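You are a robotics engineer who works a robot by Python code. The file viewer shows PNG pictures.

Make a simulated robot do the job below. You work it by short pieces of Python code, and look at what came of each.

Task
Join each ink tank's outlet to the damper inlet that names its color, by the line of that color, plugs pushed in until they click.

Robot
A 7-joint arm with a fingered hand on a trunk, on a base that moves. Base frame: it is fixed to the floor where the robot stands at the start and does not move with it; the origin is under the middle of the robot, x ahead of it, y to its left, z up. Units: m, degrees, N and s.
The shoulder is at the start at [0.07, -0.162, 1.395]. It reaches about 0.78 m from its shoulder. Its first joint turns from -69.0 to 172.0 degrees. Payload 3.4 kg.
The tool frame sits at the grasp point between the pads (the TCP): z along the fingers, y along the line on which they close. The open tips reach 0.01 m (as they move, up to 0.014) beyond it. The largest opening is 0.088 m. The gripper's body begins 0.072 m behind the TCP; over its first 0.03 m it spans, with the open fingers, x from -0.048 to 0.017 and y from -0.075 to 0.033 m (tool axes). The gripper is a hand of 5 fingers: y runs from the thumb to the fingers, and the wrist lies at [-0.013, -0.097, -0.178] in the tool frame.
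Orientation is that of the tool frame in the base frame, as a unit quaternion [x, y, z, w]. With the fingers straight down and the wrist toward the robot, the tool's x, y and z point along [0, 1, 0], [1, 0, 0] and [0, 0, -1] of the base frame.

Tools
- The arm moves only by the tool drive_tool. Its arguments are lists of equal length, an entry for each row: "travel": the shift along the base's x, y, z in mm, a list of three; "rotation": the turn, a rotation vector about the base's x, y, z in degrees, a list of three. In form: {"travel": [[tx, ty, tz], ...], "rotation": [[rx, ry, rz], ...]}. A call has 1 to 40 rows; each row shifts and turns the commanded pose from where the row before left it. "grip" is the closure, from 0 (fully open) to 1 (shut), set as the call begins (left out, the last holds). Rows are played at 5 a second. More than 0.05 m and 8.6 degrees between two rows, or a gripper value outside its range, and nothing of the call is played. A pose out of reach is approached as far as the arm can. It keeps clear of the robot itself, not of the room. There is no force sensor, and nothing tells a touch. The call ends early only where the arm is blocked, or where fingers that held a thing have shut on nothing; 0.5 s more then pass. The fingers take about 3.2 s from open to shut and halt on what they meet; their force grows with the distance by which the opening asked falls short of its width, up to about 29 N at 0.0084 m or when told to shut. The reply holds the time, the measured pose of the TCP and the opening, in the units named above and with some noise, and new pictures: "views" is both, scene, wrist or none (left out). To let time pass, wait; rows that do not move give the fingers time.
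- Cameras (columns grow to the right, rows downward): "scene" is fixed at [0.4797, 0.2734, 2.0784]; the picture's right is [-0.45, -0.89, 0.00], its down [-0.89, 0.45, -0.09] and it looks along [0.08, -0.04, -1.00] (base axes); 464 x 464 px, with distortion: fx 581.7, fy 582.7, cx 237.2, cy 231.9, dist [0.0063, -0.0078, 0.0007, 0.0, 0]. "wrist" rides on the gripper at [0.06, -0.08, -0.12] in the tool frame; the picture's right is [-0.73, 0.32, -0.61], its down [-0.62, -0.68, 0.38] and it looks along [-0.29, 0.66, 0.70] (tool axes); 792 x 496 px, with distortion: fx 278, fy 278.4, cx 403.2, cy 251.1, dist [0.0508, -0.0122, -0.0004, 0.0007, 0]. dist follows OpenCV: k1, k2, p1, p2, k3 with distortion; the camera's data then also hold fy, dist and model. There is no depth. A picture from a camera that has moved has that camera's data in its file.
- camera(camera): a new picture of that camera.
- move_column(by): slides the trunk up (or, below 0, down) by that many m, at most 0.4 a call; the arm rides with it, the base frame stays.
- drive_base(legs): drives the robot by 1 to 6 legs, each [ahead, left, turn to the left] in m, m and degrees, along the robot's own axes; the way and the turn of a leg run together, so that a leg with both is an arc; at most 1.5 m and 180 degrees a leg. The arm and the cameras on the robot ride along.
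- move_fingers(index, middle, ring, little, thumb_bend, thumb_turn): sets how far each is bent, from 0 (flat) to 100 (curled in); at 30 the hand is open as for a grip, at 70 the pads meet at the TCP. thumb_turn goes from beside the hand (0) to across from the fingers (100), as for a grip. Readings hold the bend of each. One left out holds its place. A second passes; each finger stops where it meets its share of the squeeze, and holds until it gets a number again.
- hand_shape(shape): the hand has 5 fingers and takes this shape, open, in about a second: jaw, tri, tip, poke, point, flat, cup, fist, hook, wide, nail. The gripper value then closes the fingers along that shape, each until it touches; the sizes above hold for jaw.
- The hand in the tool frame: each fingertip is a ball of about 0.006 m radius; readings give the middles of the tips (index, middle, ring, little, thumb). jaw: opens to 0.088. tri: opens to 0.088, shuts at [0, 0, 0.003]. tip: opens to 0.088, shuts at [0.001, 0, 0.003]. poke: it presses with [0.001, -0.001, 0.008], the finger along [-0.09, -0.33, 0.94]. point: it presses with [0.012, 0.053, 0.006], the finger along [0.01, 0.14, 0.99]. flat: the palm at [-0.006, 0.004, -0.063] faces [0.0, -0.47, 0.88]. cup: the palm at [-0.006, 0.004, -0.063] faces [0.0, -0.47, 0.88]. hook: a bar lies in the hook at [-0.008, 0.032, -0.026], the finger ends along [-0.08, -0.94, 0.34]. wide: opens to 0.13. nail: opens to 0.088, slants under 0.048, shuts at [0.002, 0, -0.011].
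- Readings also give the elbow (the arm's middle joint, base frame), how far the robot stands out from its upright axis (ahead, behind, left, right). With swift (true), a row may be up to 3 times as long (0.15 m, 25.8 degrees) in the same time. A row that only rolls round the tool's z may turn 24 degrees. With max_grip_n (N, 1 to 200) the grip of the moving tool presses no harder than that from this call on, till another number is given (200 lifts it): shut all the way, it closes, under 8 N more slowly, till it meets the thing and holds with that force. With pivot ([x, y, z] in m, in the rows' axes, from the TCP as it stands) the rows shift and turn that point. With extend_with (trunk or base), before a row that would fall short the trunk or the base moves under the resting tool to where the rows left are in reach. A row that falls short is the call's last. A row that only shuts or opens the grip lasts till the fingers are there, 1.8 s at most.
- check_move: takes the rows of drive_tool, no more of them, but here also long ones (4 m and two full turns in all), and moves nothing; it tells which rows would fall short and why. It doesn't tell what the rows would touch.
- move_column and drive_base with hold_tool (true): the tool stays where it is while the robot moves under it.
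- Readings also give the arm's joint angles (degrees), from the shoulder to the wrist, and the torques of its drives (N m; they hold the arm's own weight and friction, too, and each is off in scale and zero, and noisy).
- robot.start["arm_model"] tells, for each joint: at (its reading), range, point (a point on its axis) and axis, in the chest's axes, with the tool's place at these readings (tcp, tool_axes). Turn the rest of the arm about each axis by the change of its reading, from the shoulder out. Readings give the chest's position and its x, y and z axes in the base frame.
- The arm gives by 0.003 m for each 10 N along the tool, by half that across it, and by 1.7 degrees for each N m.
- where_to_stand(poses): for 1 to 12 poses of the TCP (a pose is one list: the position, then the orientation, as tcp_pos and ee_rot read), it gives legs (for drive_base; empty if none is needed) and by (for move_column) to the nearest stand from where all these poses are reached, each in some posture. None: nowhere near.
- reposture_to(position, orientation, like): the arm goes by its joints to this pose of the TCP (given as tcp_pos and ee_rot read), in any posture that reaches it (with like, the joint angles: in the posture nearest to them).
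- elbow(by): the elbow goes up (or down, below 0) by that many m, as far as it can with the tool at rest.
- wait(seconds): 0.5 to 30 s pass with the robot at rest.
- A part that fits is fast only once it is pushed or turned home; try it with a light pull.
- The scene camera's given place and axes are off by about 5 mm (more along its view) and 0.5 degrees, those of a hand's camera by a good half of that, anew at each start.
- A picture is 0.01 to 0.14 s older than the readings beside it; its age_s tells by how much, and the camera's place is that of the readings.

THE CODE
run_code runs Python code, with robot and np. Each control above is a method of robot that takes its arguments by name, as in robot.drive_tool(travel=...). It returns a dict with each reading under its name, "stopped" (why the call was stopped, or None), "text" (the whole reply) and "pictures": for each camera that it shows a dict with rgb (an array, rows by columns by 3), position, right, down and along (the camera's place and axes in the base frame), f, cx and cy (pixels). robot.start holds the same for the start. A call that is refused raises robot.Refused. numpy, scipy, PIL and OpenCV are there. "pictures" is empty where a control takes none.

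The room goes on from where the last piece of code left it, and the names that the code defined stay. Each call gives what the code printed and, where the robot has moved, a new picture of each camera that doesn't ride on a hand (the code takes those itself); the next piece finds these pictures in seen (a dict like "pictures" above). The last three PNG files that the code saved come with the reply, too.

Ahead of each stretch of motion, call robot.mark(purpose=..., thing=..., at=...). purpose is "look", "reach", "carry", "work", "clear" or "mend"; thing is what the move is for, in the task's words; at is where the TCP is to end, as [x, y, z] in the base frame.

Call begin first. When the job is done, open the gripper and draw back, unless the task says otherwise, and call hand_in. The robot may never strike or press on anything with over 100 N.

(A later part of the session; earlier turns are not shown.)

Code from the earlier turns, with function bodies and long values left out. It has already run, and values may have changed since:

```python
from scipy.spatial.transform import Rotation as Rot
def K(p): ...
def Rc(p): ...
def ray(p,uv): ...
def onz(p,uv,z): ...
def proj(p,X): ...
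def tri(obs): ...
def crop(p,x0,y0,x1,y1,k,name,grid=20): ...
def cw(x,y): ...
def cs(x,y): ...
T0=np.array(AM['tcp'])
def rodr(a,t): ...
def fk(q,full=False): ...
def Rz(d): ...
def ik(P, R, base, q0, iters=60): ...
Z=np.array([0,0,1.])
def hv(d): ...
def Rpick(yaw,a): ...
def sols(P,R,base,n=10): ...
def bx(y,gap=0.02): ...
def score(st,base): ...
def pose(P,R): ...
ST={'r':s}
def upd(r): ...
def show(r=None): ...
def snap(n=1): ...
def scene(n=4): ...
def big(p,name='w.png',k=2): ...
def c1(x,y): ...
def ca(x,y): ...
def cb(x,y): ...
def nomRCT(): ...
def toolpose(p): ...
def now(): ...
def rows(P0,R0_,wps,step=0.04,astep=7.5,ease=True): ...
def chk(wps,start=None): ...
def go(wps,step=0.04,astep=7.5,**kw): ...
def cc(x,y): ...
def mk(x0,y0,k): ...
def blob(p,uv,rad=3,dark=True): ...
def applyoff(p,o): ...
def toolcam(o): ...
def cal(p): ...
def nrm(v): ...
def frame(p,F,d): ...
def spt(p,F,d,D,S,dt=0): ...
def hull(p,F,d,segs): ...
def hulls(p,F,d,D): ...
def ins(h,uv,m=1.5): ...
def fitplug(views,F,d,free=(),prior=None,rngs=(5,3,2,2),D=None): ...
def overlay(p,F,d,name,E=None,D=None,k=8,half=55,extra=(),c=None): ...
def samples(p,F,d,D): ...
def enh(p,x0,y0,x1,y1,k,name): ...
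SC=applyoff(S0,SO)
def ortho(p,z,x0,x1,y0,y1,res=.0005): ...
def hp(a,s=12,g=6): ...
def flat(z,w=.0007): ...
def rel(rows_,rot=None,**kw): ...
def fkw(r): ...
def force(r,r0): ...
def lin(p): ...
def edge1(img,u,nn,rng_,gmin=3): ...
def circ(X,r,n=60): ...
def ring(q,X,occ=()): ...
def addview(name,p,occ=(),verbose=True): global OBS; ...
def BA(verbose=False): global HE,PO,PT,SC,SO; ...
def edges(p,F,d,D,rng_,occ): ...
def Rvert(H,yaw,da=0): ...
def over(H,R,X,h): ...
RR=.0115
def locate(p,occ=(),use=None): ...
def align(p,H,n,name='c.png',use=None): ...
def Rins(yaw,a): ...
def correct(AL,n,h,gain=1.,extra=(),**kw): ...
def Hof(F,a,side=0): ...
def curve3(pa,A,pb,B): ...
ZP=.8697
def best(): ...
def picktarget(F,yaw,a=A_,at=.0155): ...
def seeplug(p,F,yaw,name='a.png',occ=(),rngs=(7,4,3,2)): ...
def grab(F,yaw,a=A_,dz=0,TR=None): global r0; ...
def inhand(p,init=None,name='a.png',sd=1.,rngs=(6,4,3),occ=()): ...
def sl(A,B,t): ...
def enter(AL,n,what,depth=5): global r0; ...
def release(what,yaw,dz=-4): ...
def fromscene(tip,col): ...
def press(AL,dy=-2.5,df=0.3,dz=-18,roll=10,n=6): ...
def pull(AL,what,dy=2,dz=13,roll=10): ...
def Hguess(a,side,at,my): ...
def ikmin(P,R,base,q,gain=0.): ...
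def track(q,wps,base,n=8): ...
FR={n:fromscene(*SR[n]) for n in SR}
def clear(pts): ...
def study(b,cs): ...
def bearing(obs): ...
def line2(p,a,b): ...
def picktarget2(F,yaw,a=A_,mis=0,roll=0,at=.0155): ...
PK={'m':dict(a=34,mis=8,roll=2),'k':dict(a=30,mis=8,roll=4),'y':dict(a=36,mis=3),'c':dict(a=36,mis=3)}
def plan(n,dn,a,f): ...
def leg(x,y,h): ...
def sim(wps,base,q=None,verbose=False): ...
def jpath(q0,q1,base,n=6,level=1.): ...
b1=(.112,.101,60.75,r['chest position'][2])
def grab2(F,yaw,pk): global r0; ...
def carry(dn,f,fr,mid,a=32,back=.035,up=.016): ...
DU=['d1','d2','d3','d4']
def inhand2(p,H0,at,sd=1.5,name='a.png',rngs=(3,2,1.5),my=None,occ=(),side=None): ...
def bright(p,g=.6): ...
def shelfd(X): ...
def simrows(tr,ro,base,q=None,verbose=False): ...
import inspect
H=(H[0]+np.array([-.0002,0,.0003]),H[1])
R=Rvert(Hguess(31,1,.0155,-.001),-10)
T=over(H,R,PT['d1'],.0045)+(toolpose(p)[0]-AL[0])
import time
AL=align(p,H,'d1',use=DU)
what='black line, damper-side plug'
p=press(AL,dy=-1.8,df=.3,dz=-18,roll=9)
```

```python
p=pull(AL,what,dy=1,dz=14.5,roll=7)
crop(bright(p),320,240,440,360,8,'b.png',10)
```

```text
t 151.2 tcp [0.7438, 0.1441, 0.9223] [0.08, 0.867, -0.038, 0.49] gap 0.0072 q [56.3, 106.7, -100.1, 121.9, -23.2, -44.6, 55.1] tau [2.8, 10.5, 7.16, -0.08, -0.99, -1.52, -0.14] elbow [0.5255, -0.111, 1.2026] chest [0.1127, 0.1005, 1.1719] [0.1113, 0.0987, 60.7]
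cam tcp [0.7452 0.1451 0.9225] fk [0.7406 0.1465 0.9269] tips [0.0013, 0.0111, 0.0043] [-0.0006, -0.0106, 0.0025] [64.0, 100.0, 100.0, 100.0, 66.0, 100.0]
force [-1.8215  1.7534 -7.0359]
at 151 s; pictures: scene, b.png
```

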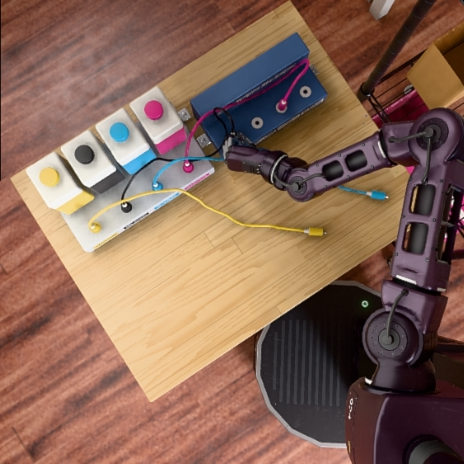

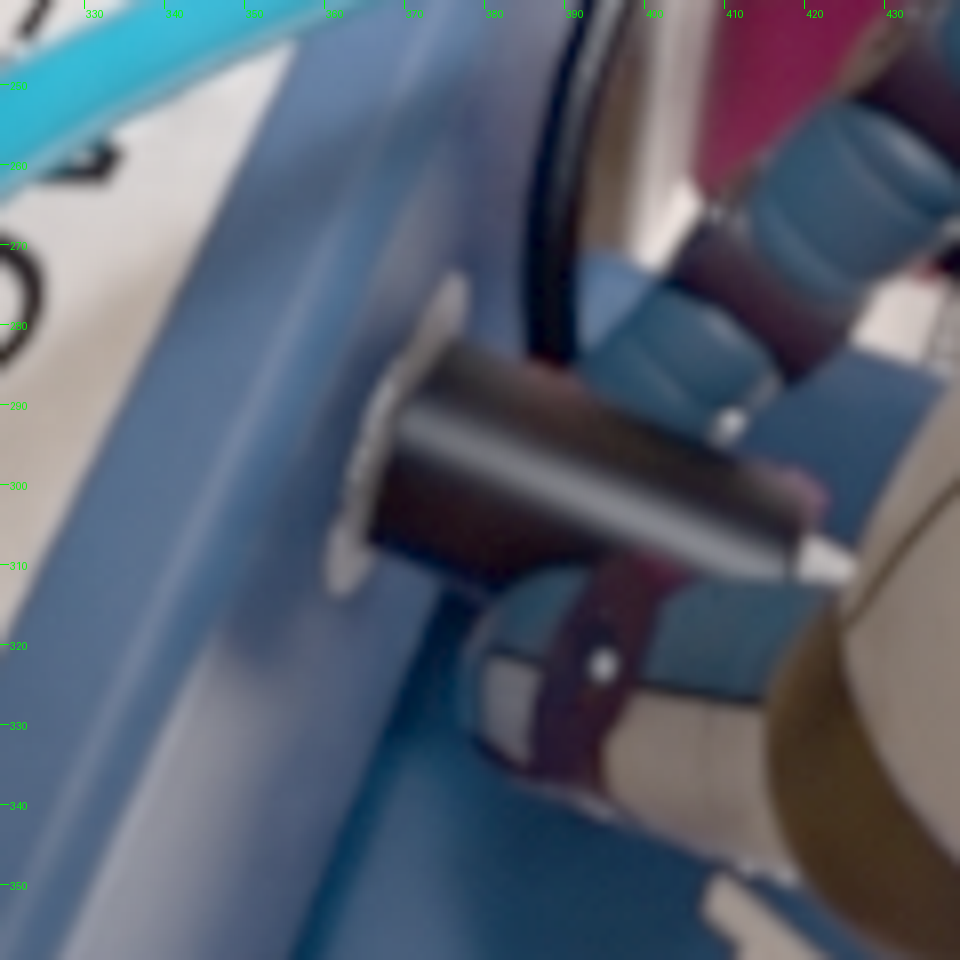

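```python
q,_=locate(p,[],['d2']);overlay(q,PT['d1'],-Z,'a.png',extra=[circ(PT['d1'],RR)],c=proj(q,PT['d1']+Z*.012)[0],half=50)
s=scene(4);crop(s,280,170,400,260,8,'b.png',10)
print(FR,PK)
for n in 'yc':
    F=np.r_[FR[n][0][:2],ZP];d=hv(FR[n][1]);print(n,proj(SC,[F+d*.009,F,F-d*.0275,F-d*.0325]))
```

```text
rings ['d2'] corr [ 0.1   0.23 -0.1 ] [-0.  0. -0.] res [0.   0.01]
{'k': (array([ 0.6638, -0.0872,  0.8697]), np.float64(-96.04186570889108)), 'm': (array([ 0.5357, -0.1229,  0.8697]), np.float64(-147.149104677919)), 'c': (array([ 0.4982, -0.0866,  0.8697]), np.float64(-126.90665552648)), 'y': (array([0.4903, 0.0653, 0.8697]), np.float64(-121.71936673541792))} {'m': {'a': 34, 'mis': 8, 'roll': 2}, 'k': {'a': 32, 'mis': 5, 'roll': 3}, 'y': {'a': 36, 'mis': 3}, 'c': {'a': 36, 'mis': 3}}
y [[325.7176 232.414 ]
 [321.4286 232.047 ]
 [308.3262 230.926 ]
 [305.9444 230.7222]]
c [[387.8783 196.9328]
 [383.6499 196.188 ]
 [370.7359 193.9134]
 [368.3889 193.5   ]]
at 151 s; pictures: a.png, b.png
```

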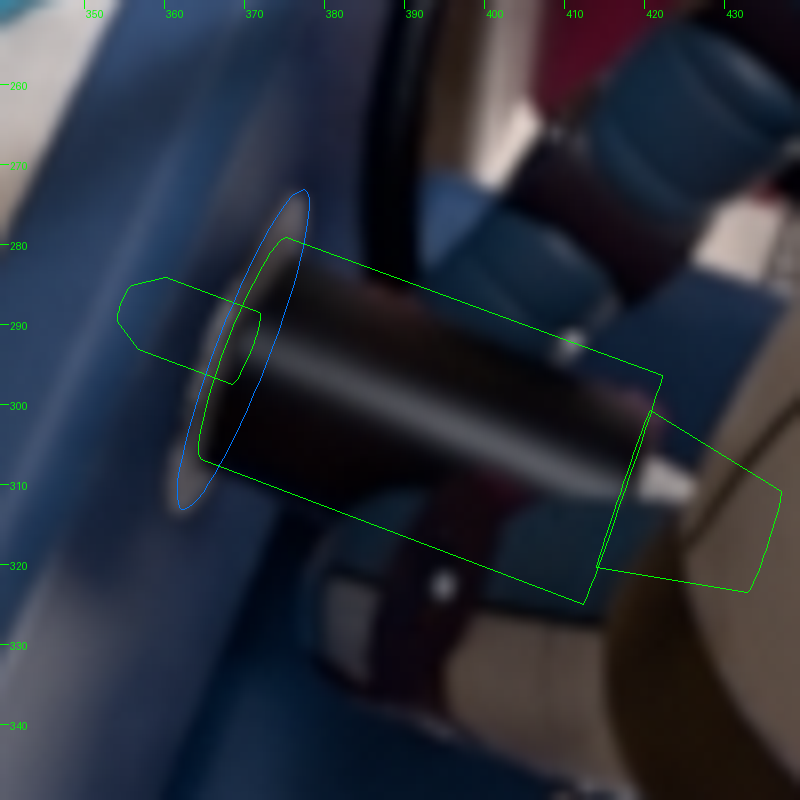

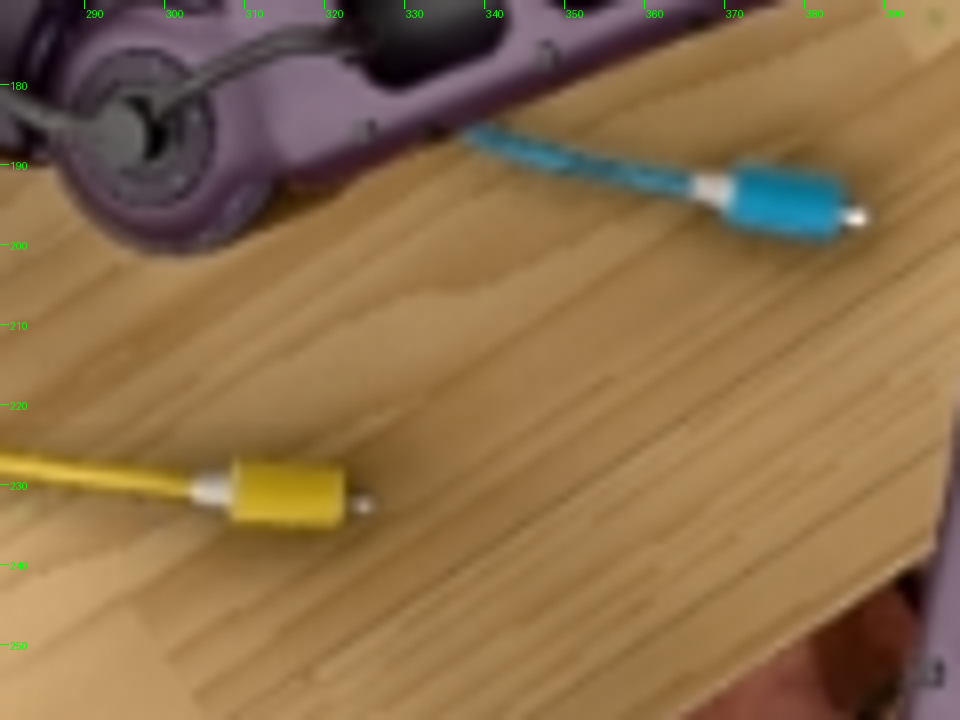

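```python
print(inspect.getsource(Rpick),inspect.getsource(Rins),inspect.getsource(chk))
F,yaw=FR['y'];T,R=picktarget2(F,yaw,**PK['y']);P0,R0=now();f=-10
back=[(P0-hv(f)*.03+Z*.002,R0),(P0-hv(f)*.07+Z*.03,R0)]
for mid,fr in [([.56,.10,.96],.6),([.57,.12,.96],.6),([.55,.10,.96],.7),([.56,.10,.97],.5)]:
    w=back+[(np.array(mid),sl(R0,R,fr)),(T+Z*.04,R),(T+Z*.014,R)]
    print(mid,fr);qq=sim(w,b1)
print(chk(w))
Re=Rins(-10,32);Te=over(Hguess(32,2,.0155,-.0006),Re,PT['d2'],0)
for mid,fr in [([.58,.08,.97],.3),([.58,.08,.97],.5),([.6,.1,.97],.4)]:
    sim([(T+Z*.025,R),(np.array(mid),sl(R,Re,fr)),(Te-hv(f)*.035+Z*.016,Re),(Te,Re)],b1,qq)
```

```text
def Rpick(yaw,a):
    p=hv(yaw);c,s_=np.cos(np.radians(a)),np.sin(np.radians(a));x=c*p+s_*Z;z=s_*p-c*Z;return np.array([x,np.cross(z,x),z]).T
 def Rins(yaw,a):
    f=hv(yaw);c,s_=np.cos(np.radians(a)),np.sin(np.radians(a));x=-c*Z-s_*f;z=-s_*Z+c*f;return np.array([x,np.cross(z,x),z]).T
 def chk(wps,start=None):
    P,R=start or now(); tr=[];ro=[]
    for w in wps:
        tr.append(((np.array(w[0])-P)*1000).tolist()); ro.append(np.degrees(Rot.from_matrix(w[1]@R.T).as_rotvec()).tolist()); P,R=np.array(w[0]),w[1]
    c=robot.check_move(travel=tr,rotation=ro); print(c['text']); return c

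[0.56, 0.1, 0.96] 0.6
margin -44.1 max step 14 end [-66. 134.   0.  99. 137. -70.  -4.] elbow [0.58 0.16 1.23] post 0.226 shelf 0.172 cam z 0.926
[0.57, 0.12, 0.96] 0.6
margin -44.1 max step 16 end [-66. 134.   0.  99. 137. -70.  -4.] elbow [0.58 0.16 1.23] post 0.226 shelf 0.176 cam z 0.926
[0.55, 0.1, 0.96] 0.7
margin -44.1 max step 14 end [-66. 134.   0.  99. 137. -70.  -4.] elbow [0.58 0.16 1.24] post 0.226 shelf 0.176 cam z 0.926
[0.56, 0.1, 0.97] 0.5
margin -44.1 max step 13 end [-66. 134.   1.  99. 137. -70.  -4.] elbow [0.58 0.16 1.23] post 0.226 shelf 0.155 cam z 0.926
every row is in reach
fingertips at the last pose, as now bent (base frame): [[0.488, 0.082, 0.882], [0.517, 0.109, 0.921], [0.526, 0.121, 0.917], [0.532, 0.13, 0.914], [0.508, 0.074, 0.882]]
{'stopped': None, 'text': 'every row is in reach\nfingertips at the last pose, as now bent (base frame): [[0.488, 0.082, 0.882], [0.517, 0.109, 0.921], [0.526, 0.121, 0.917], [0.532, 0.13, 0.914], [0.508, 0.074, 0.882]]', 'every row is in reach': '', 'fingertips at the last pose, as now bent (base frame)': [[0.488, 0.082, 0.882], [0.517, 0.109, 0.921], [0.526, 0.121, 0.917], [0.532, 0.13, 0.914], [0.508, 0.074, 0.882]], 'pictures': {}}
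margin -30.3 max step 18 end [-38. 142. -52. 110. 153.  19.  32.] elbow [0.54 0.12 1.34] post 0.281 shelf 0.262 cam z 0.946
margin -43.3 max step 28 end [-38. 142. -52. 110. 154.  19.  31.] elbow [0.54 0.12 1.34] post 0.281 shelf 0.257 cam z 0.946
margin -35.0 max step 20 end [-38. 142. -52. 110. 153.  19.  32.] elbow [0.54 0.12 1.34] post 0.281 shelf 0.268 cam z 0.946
at 151 s; pictures: scene
```

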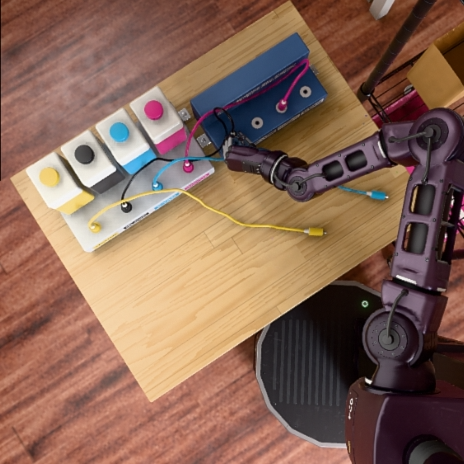

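```python
print(b1);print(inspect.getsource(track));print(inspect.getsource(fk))
print([j['range'] for j in robot.start['arm_model']['joints']] if 'joints' in robot.start['arm_model'] else robot.start['arm_model'])
w=back+[(np.array([.56,.10,.96]),sl(R0,R,.6)),(T+Z*.04,R),(T+Z*.014,R)]
sim(w,b1,verbose=True)
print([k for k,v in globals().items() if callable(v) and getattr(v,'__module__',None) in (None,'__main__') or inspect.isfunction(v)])
```

```text
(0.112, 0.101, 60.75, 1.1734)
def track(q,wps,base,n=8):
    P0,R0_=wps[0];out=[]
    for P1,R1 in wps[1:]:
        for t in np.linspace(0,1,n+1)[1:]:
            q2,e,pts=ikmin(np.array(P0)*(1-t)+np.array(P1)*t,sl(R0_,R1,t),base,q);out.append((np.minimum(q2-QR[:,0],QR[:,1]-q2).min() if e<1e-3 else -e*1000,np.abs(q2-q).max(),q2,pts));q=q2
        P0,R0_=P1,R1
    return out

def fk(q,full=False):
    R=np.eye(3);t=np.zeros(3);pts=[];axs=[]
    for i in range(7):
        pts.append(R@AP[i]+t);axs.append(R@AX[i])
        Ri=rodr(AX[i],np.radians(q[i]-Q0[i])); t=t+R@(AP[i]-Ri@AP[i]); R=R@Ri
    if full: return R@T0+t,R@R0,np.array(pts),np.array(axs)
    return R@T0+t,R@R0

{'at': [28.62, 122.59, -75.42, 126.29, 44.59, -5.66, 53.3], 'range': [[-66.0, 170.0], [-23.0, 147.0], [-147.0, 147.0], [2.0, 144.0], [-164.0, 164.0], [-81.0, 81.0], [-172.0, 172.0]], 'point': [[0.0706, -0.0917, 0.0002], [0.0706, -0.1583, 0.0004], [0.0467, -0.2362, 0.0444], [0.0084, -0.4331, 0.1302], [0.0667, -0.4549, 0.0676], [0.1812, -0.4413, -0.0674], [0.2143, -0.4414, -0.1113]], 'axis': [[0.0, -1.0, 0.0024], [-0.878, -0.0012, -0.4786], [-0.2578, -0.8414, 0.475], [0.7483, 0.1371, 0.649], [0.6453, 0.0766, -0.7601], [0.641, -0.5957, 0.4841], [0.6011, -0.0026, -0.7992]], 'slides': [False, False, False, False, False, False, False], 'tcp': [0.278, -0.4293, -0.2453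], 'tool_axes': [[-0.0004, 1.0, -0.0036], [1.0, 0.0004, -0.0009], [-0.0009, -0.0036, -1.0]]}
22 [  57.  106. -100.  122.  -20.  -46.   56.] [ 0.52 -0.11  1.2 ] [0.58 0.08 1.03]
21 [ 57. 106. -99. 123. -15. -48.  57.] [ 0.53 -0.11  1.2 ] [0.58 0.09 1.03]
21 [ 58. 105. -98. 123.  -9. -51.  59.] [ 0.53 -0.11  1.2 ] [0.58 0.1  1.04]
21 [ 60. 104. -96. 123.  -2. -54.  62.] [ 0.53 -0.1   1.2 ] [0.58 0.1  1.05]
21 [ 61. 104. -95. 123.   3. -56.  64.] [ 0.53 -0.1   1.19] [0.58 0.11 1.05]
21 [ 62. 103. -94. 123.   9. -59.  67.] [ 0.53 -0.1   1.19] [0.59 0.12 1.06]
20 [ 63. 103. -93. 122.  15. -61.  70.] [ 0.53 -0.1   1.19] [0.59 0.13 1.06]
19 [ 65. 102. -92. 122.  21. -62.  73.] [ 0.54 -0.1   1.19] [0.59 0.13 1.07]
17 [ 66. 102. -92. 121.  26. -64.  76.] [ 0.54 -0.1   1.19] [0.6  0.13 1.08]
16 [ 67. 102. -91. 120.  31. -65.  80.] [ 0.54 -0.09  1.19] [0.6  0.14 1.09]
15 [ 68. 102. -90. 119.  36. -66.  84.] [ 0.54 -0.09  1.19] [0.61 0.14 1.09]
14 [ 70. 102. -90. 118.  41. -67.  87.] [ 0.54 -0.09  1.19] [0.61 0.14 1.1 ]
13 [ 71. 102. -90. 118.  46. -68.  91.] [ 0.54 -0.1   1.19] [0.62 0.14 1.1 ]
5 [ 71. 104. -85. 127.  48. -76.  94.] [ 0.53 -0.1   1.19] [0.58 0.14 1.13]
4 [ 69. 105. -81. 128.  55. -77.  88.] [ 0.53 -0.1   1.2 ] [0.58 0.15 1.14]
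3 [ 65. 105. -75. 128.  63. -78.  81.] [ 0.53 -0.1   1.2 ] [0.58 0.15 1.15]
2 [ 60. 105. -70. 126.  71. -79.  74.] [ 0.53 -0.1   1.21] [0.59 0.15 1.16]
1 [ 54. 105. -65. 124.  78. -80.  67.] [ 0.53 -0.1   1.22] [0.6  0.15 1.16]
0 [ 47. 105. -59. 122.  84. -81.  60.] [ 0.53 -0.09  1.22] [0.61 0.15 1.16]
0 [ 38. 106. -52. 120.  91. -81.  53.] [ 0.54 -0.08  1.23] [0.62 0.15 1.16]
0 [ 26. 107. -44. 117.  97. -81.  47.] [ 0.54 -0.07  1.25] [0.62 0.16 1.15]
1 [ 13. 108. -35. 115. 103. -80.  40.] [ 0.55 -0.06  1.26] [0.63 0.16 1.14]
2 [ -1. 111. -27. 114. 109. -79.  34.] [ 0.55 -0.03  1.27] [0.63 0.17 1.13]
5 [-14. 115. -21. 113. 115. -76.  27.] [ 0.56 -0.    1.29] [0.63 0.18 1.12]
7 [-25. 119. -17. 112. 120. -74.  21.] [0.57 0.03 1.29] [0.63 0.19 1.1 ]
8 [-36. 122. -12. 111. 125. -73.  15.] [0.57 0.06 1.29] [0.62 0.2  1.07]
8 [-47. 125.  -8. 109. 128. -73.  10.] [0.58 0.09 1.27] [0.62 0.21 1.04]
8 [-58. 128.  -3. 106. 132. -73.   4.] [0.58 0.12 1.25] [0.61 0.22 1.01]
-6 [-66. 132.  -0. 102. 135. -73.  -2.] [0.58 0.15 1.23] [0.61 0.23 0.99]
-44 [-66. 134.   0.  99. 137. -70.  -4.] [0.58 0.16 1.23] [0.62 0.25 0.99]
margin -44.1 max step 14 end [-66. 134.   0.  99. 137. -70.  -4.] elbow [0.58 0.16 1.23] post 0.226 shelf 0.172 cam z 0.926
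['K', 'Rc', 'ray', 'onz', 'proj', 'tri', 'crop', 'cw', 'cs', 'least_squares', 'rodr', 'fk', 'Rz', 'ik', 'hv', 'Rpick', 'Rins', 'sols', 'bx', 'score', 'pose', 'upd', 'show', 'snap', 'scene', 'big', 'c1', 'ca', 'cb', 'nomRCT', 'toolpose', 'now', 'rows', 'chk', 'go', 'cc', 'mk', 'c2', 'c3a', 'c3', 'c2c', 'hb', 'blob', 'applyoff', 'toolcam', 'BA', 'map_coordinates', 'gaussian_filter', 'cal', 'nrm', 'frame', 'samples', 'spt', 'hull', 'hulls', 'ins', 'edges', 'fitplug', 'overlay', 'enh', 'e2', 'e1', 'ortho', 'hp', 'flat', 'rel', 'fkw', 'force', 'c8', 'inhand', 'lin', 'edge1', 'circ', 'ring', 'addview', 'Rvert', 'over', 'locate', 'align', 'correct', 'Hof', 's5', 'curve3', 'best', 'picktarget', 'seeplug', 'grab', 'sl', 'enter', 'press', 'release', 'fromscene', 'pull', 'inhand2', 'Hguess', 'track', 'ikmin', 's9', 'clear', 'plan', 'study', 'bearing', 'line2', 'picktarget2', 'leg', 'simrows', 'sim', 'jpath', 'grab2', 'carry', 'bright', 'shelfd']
at 151 s; pictures: none, as the robot has not moved
```

```python
am=robot.start['arm_model'];R0=Rot.from_matrix(np.array(am['tool_axes']).T).as_matrix();print(T0,am['tcp'])
Pn,Rn=now();print(np.degrees(Rot.from_matrix(Rz(b1[2])@fk(np.array(ST['r']['joint angles']))[1]@Rn.T).as_rotvec()))
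for mid,fr in [([.56,.10,.96],.6),([.57,.12,.96],.6),([.55,.10,.96],.7),([.56,.10,.97],.5)]:
    w=back+[(np.array(mid),sl(Rn,R,fr)),(T+Z*.04,R),(T+Z*.014,R)]
    print(mid,fr);qq=sim(w,b1)
for mid,fr in [([.58,.08,.97],.3),([.58,.08,.97],.5),([.6,.1,.97],.4)]:
    sim([(T+Z*.025,R),(np.array(mid),sl(R,Re,fr)),(Te-hv(f)*.035+Z*.016,Re),(Te,Re)],b1,qq)
```

```text
[ 0.278  -0.4293 -0.2453] [0.278, -0.4293, -0.2453]
[-0.1384 -0.2671  0.0803]
[0.56, 0.1, 0.96] 0.6
margin 1.9 max step 12 end [-52. 131. -27. 106.  -4.  58.  53.] elbow [0.58 0.12 1.27] post 0.218 shelf 0.112 cam z 0.934
[0.57, 0.12, 0.96] 0.6
margin 2.5 max step 13 end [-53. 132. -27. 106.  -4.  58.  53.] elbow [0.58 0.12 1.27] post 0.222 shelf 0.117 cam z 0.934
[0.55, 0.1, 0.96] 0.7
margin 2.2 max step 12 end [-52. 131. -27. 106.  -5.  58.  54.] elbow [0.58 0.11 1.27] post 0.221 shelf 0.115 cam z 0.934
[0.56, 0.1, 0.97] 0.5
margin 0.1 max step 12 end [-51. 130. -27. 106.  -6.  58.  55.] elbow [0.58 0.11 1.27] post 0.21 shelf 0.106 cam z 0.934
margin 9.1 max step 11 end [  74.  118. -113.  118.  -26.  -30.   51.] elbow [ 0.48 -0.16  1.2 ] post 0.183 shelf 0.098 cam z 0.946
margin 7.0 max step 10 end [  71.  117. -112.  118.  -27.  -30.   53.] elbow [ 0.48 -0.16  1.2 ] post 0.182 shelf 0.094 cam z 0.946
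margin 9.0 max step 11 end [  70.  117. -111.  118.  -28.  -31.   54.] elbow [ 0.48 -0.15  1.2 ] post 0.19 shelf 0.101 cam z 0.946
at 151 s; pictures: none, as the robot has not moved
```

```python
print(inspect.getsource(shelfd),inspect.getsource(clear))
for mid,fr in [([.57,.16,.96],.6),([.58,.15,.96],.7),([.55,.16,.96],.7),([.6,.16,.96],.7),([.57,.2,.96],.6)]:
    w=back+[(np.array(mid),sl(Rn,R,fr)),(T+Z*.04,R),(T+Z*.014,R)]
    print(mid,fr);qq=sim(w,b1)
w=back+[(np.array([.57,.16,.96]),sl(Rn,R,.6)),(T+Z*.04,R),(T+Z*.014,R)];qq=sim(w,b1,verbose=True)
for mid,fr in [([.58,.12,.97],.3),([.58,.12,.97],.5),([.62,.12,.97],.4),([.64,.12,.97],.5),([.64,.1,.97],.3),([.62,.14,.96],.5)]:
    print(mid,fr);sim([(T+Z*.025,R),(np.array(mid),sl(R,Re,fr)),(Te-hv(f)*.035+Z*.016,Re),(Te,Re)],b1,qq)
```

```text
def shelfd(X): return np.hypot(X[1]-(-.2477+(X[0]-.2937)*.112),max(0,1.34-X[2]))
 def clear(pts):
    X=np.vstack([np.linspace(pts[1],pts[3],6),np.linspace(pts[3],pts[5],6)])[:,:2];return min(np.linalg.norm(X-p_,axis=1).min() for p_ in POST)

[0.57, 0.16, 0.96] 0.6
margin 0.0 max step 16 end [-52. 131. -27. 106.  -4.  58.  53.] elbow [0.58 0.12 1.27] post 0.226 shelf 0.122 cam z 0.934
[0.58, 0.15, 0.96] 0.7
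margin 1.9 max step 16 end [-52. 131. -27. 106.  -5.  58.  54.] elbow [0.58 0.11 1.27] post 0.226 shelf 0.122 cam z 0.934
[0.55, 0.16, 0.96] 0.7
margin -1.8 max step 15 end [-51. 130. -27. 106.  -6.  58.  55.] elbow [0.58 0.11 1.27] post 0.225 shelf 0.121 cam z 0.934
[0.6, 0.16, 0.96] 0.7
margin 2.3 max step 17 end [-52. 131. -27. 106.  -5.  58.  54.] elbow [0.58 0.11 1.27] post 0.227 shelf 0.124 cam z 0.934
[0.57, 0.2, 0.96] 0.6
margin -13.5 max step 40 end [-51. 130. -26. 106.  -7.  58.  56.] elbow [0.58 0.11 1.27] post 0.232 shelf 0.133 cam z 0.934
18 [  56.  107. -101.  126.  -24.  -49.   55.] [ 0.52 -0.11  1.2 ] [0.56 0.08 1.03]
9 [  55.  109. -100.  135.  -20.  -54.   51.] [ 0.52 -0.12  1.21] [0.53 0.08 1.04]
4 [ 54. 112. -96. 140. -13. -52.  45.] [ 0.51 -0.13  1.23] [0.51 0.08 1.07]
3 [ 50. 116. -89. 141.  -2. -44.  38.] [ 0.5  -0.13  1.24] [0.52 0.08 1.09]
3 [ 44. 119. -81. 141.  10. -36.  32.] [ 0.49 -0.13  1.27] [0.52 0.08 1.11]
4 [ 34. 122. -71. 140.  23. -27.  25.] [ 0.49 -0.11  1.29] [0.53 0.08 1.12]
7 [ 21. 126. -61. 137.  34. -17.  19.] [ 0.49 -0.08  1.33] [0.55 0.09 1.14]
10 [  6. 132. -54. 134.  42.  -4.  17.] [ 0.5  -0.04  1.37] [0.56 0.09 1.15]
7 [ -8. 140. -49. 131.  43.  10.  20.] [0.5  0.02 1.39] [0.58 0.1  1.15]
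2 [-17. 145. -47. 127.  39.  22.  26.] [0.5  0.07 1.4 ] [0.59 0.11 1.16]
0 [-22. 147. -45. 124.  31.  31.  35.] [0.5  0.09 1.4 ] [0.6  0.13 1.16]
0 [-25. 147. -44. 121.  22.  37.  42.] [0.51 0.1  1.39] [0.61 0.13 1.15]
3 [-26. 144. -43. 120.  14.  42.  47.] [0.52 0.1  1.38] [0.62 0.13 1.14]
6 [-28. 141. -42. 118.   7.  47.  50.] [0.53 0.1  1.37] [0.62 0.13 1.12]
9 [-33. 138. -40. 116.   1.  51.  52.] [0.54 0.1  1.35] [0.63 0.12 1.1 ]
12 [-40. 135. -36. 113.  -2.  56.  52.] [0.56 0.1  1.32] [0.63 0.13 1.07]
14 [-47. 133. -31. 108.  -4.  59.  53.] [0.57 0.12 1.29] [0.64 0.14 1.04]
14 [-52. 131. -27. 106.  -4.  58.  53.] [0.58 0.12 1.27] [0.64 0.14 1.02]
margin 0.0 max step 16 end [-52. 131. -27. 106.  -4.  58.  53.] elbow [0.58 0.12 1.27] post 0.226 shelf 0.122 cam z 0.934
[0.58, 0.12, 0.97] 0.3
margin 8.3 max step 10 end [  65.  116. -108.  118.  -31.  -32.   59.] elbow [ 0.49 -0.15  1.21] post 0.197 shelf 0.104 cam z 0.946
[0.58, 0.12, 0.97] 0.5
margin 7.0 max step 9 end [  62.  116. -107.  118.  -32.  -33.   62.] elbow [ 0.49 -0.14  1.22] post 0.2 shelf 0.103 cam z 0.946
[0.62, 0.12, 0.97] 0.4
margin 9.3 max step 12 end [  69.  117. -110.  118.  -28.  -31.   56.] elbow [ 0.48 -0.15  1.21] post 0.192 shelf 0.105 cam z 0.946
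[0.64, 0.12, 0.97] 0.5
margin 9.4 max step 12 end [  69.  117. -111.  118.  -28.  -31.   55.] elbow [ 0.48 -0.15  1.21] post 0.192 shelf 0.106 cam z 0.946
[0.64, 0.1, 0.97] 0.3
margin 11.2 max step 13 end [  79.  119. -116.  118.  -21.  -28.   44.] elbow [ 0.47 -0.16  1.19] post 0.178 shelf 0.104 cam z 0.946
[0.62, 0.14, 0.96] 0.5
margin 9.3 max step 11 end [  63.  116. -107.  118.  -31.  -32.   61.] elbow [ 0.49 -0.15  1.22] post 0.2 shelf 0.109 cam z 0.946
at 151 s; pictures: none, as the robot has not moved
```

```python
tail=[(np.array([.59,.12,.955]),sl(Rn,R,.65)),(T+Z*.04,R),(T+Z*.014,R)]
sim(back+tail,b1);c=chk(back+tail)
if 'would fall short' not in c['text']:
    back=release(what,-10)
    p=go(back,step=.03);crop(bright(p),240,160,480,400,4,'c.png',20)
    robot.mark(purpose='reach',thing='yellow line, damper-side plug',at=T.tolist())
    p=go(tail)
    time.sleep(.4);p=snap(4);big(p,'b.png')
    F,yaw=seeplug(p,*FR['y'])
```

```text
margin 4.0 max step 15 end [-53. 132. -27. 106.  -3.  58.  52.] elbow [0.58 0.12 1.27] post 0.225 shelf 0.121 cam z 0.934
every row is in reach
fingertips at the last pose, as now bent (base frame): [[0.488, 0.082, 0.882], [0.517, 0.109, 0.921], [0.526, 0.121, 0.917], [0.532, 0.13, 0.914], [0.508, 0.074, 0.882]]
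t 152.2 tcp [0.7454, 0.143, 0.9202] [0.081, 0.866, -0.038, 0.492] gap 0.0357 q [56.3, 106.2, -100.7, 121.3, -24.0, -45.0, 55.8] tau [1.21, 7.69, 4.38, 1.37, -0.34, -0.23, 0.04] elbow [0.5245, -0.1092, 1.2018] chest [0.1133, 0.1002, 1.1718] [0.1114, 0.0987, 60.7]
3 rows; err mm [ 1.4 -1.5  2.6] deg [ 0.06  0.06 -0.12]
t 153.4 tcp [0.6747, 0.1538, 0.9517] [0.081, 0.866, -0.038, 0.492] gap 0.0355 q [54.5, 110.2, -98.3, 139.4, -19.0, -57.8, 48.5] tau [0.9, 7.28, 3.87, 1.69, -0.55, -0.1, 0.09] elbow [0.5119, -0.1232, 1.2154] chest [0.1132, 0.1002, 1.1718] [0.1113, 0.0987, 60.7]
16 rows; err mm [ 0.4  2.1 -3.5] deg [-0.11  0.36 -0.31]
t 157.1 tcp [0.4993, 0.0834, 0.8804] [-0.483, 0.819, -0.155, -0.27] gap 0.0355 q [-50.5, 128.7, -25.0, 106.2, -8.4, 58.1, 58.1] tau [6.12, 8.56, 0.83, 0.33, 0.06, 0.68, 0.0] elbow [0.5813, 0.099, 1.269] chest [0.1122, 0.1016, 1.1736] [0.1113, 0.0987, 60.7]
plug [0.4921 0.064  0.8698] -121.1 0.16 48
at 157 s; pictures: scene, c.png, b.png, a.png
```

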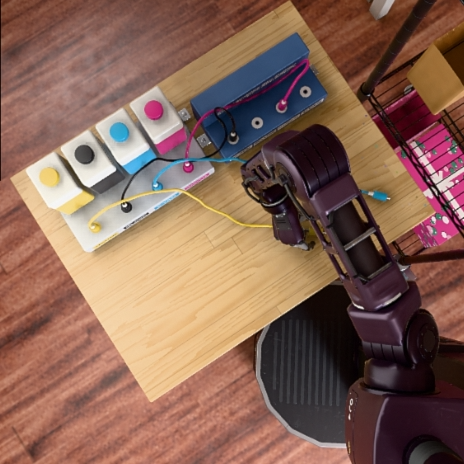

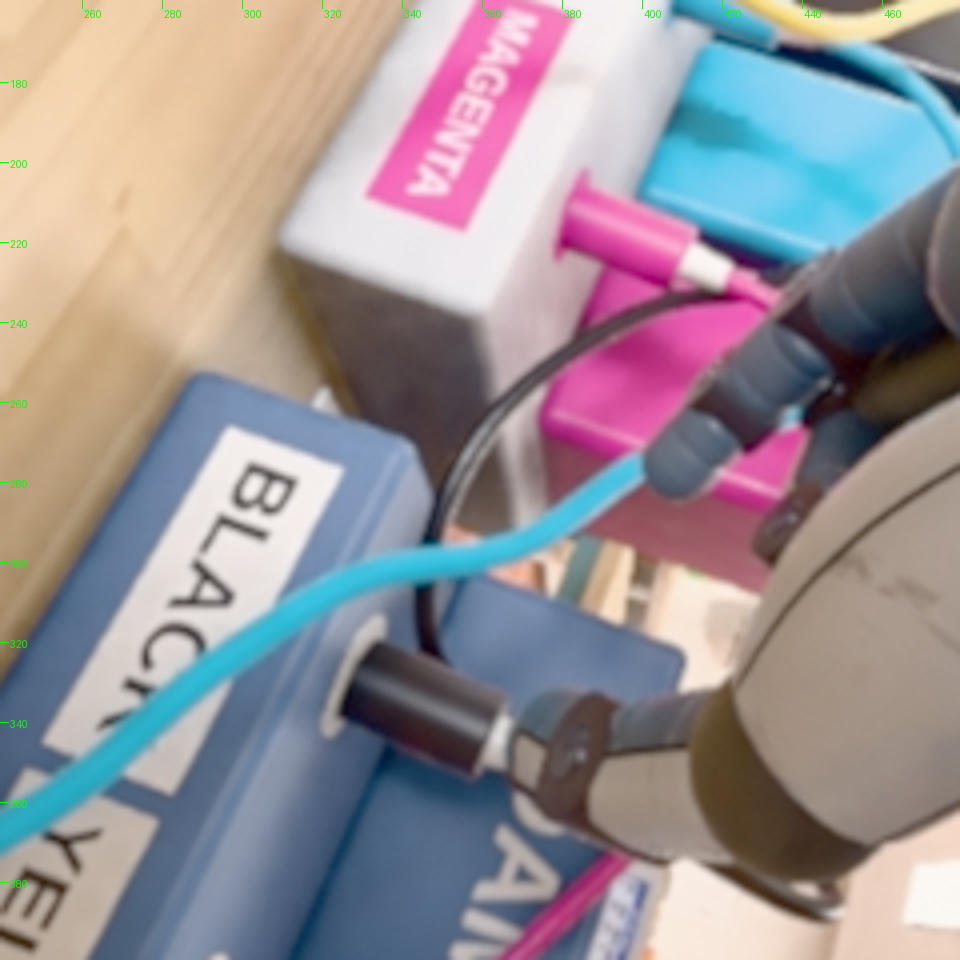

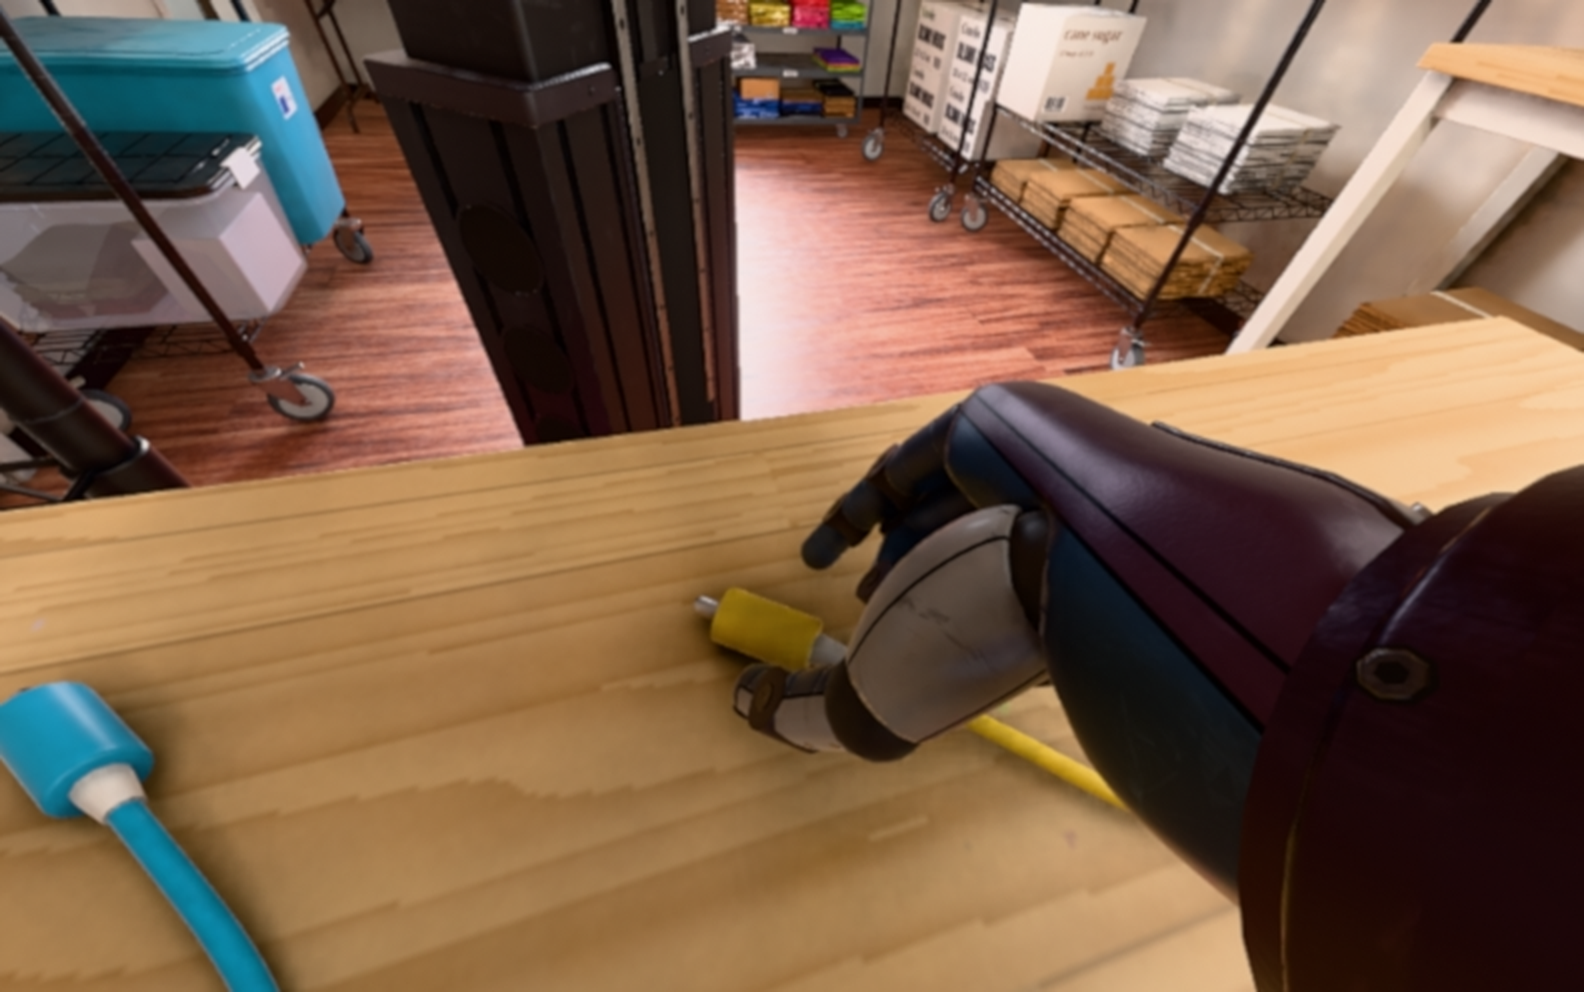

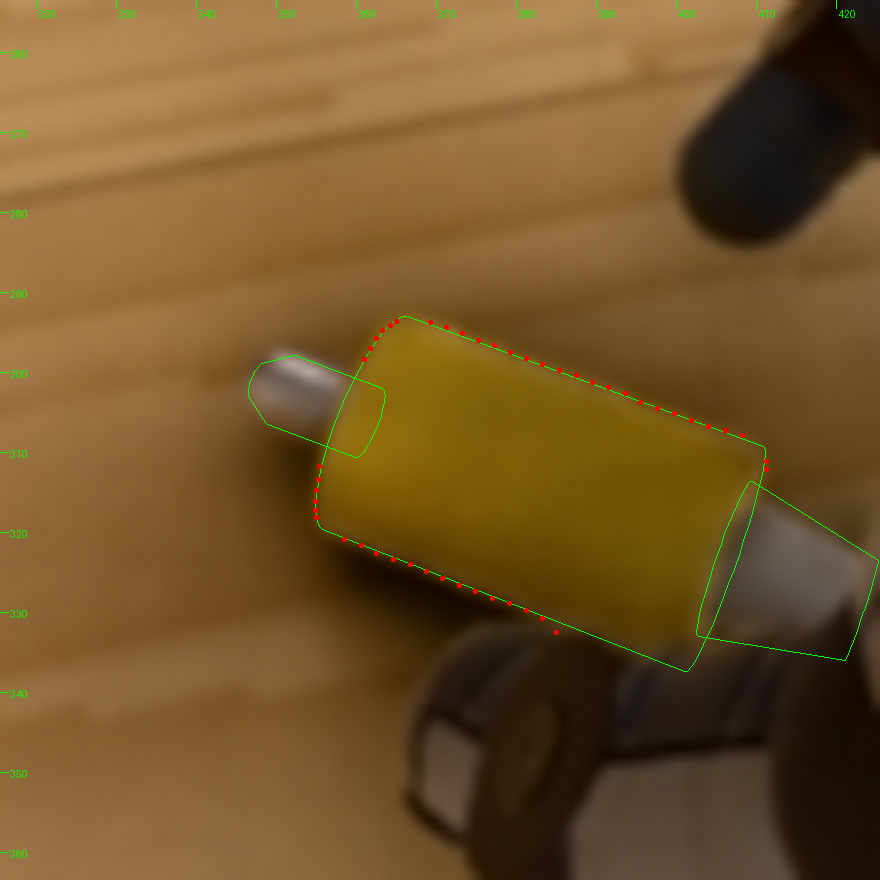

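```python
p=grab2(F,yaw,PK['y'])
print(np.linalg.norm(p['tips'][0]-p['tips'][4]))
crop(bright(p),320,240,440,360,8,'b.png',10)
H=inhand2(p,Hguess(36,2,.0155,-.0006),.0155,side=2)
```

```text
[  1.244   -3.2798 -11.3019] force [1.6521 0.762  5.8504] [0.4996, 0.0812, 0.8692]
t 159.3 tcp [0.499, 0.0801, 0.8698] [-0.49, 0.816, -0.159, -0.261] gap 0.021 q [-52.5, 128.0, -23.9, 105.9, -9.4, 56.3, 57.6] tau [5.73, 7.97, 0.87, 0.19, 0.0, 0.53, 0.04] elbow [0.583, 0.1018, 1.2603] chest [0.112, 0.1017, 1.1736] [0.1113, 0.0987, 60.7]
cam tcp [0.4991 0.0815 0.869 ] fk [0.4973 0.0816 0.8713] tips [0.0006, 0.0135, 0.0016] [0.0018, -0.013, 0.0018] [65.0, 98.0, 99.0, 100.0, 61.0, 100.0]
force [0.2407 0.3162 1.4334]
0.02652790983096859
in hand F [14.6  0.1 10.6] a 36.9 side 2.6 pinch at 15.4 e 0.04 39
at 159 s; pictures: scene, b.png, a.png
```

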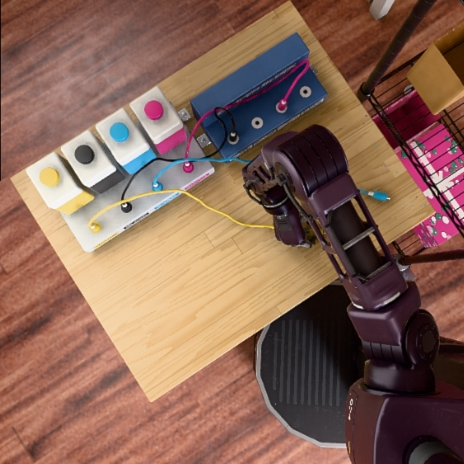

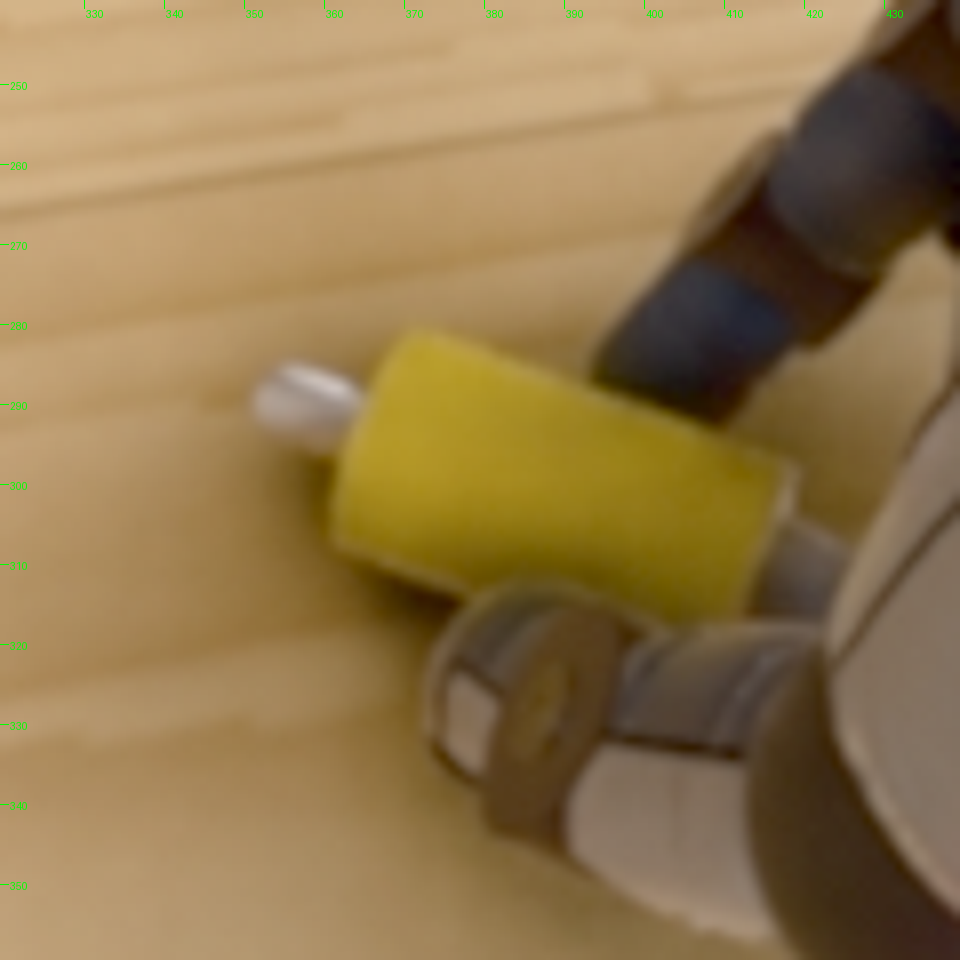

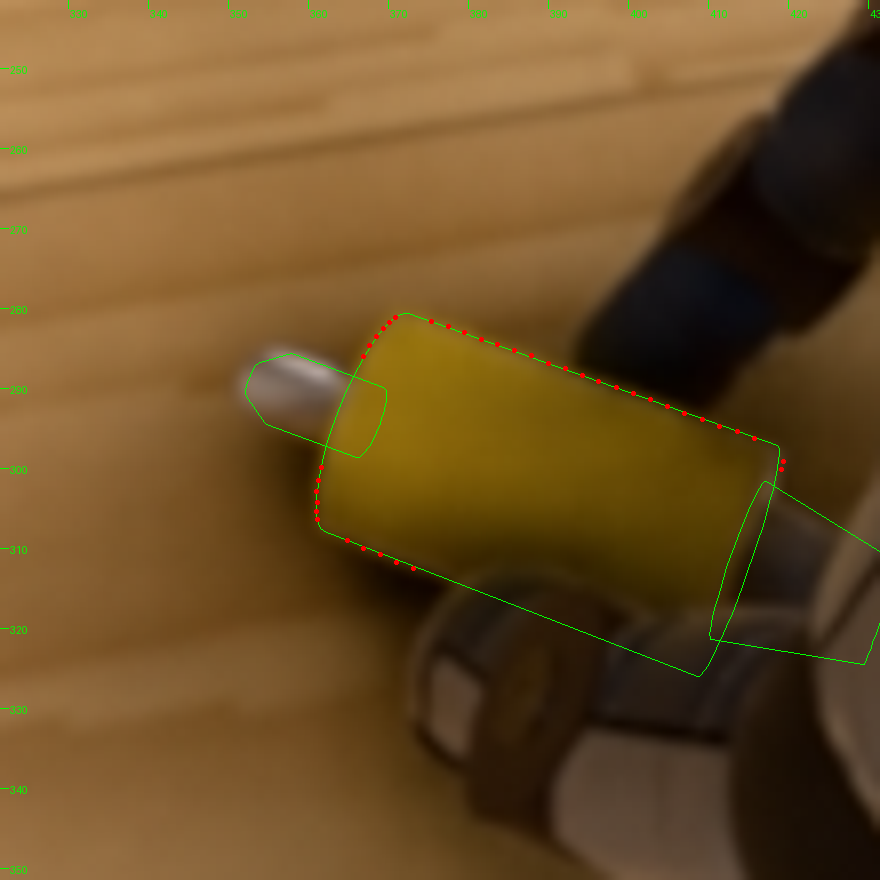

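```python
what='yellow line, damper-side plug'
time.sleep(.5)
w,w2=carry('d2',-10,.5,[.62,.14,.96],a=34,back=.025,up=.018)
P,R=now();w=[(P+Z*.006,R)]+w
sim(w+w2,b1);c=chk(w+w2)
if 'would fall short' not in c['text']:
    robot.mark(purpose='carry',thing=what,at=w2[0][0].tolist())
    p=go(w,max_grip_n=20)
    time.sleep(.5);p=snap(4);big(p,'b.png');print(p['tips'][[0,4]])
    H=inhand2(p,Hguess(35,2,.0155,-.0006),.0155,side=2)
    AL=align(p,H,'d2',use=['d2','d4'])
```

```text
margin 10.3 max step 14 end [  80.  117. -123.  114.  -50.  -30.   79.] elbow [ 0.48 -0.16  1.18] post 0.198 shelf 0.11 cam z 0.917
every row is in reach
fingertips at the last pose, as now bent (base frame): [[0.755, 0.096, 0.913], [0.717, 0.082, 0.943], [0.718, 0.076, 0.958], [0.719, 0.073, 0.968], [0.75, 0.07, 0.909]]
16 rows; err mm [ 0.6 -1.7 -0.6] deg [0.03 0.09 0.11]
t 163.0 tcp [0.7264, 0.0871, 0.9511] [0.078, 0.88, -0.04, 0.467] gap 0.0135 q [59.1, 120.4, -102.2, 126.2, -24.8, -33.5, 56.1] tau [-0.72, 6.97, 4.66, 1.11, -0.25, -0.34, 0.02] elbow [0.4735, -0.1575, 1.2336] chest [0.1122, 0.0994, 1.1723] [0.1113, 0.0987, 60.7]
[[-0.0001  0.0106  0.0033]
 [ 0.0011 -0.0116  0.0027]]
in hand F [15.2 -0.4 10.1] a 33.5 side 2.8 pinch at 15.7 e 0.07 39
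rings ['d2'] corr [-0.17  0.2  -0.08] [-0. -0. -0.] res [-0.01  0.01]
tip - socket mm [-24.2   2.2  17.1] lean deg [-0.1  2.8]
at 163 s; pictures: scene, b.png, a.png, c.png
```

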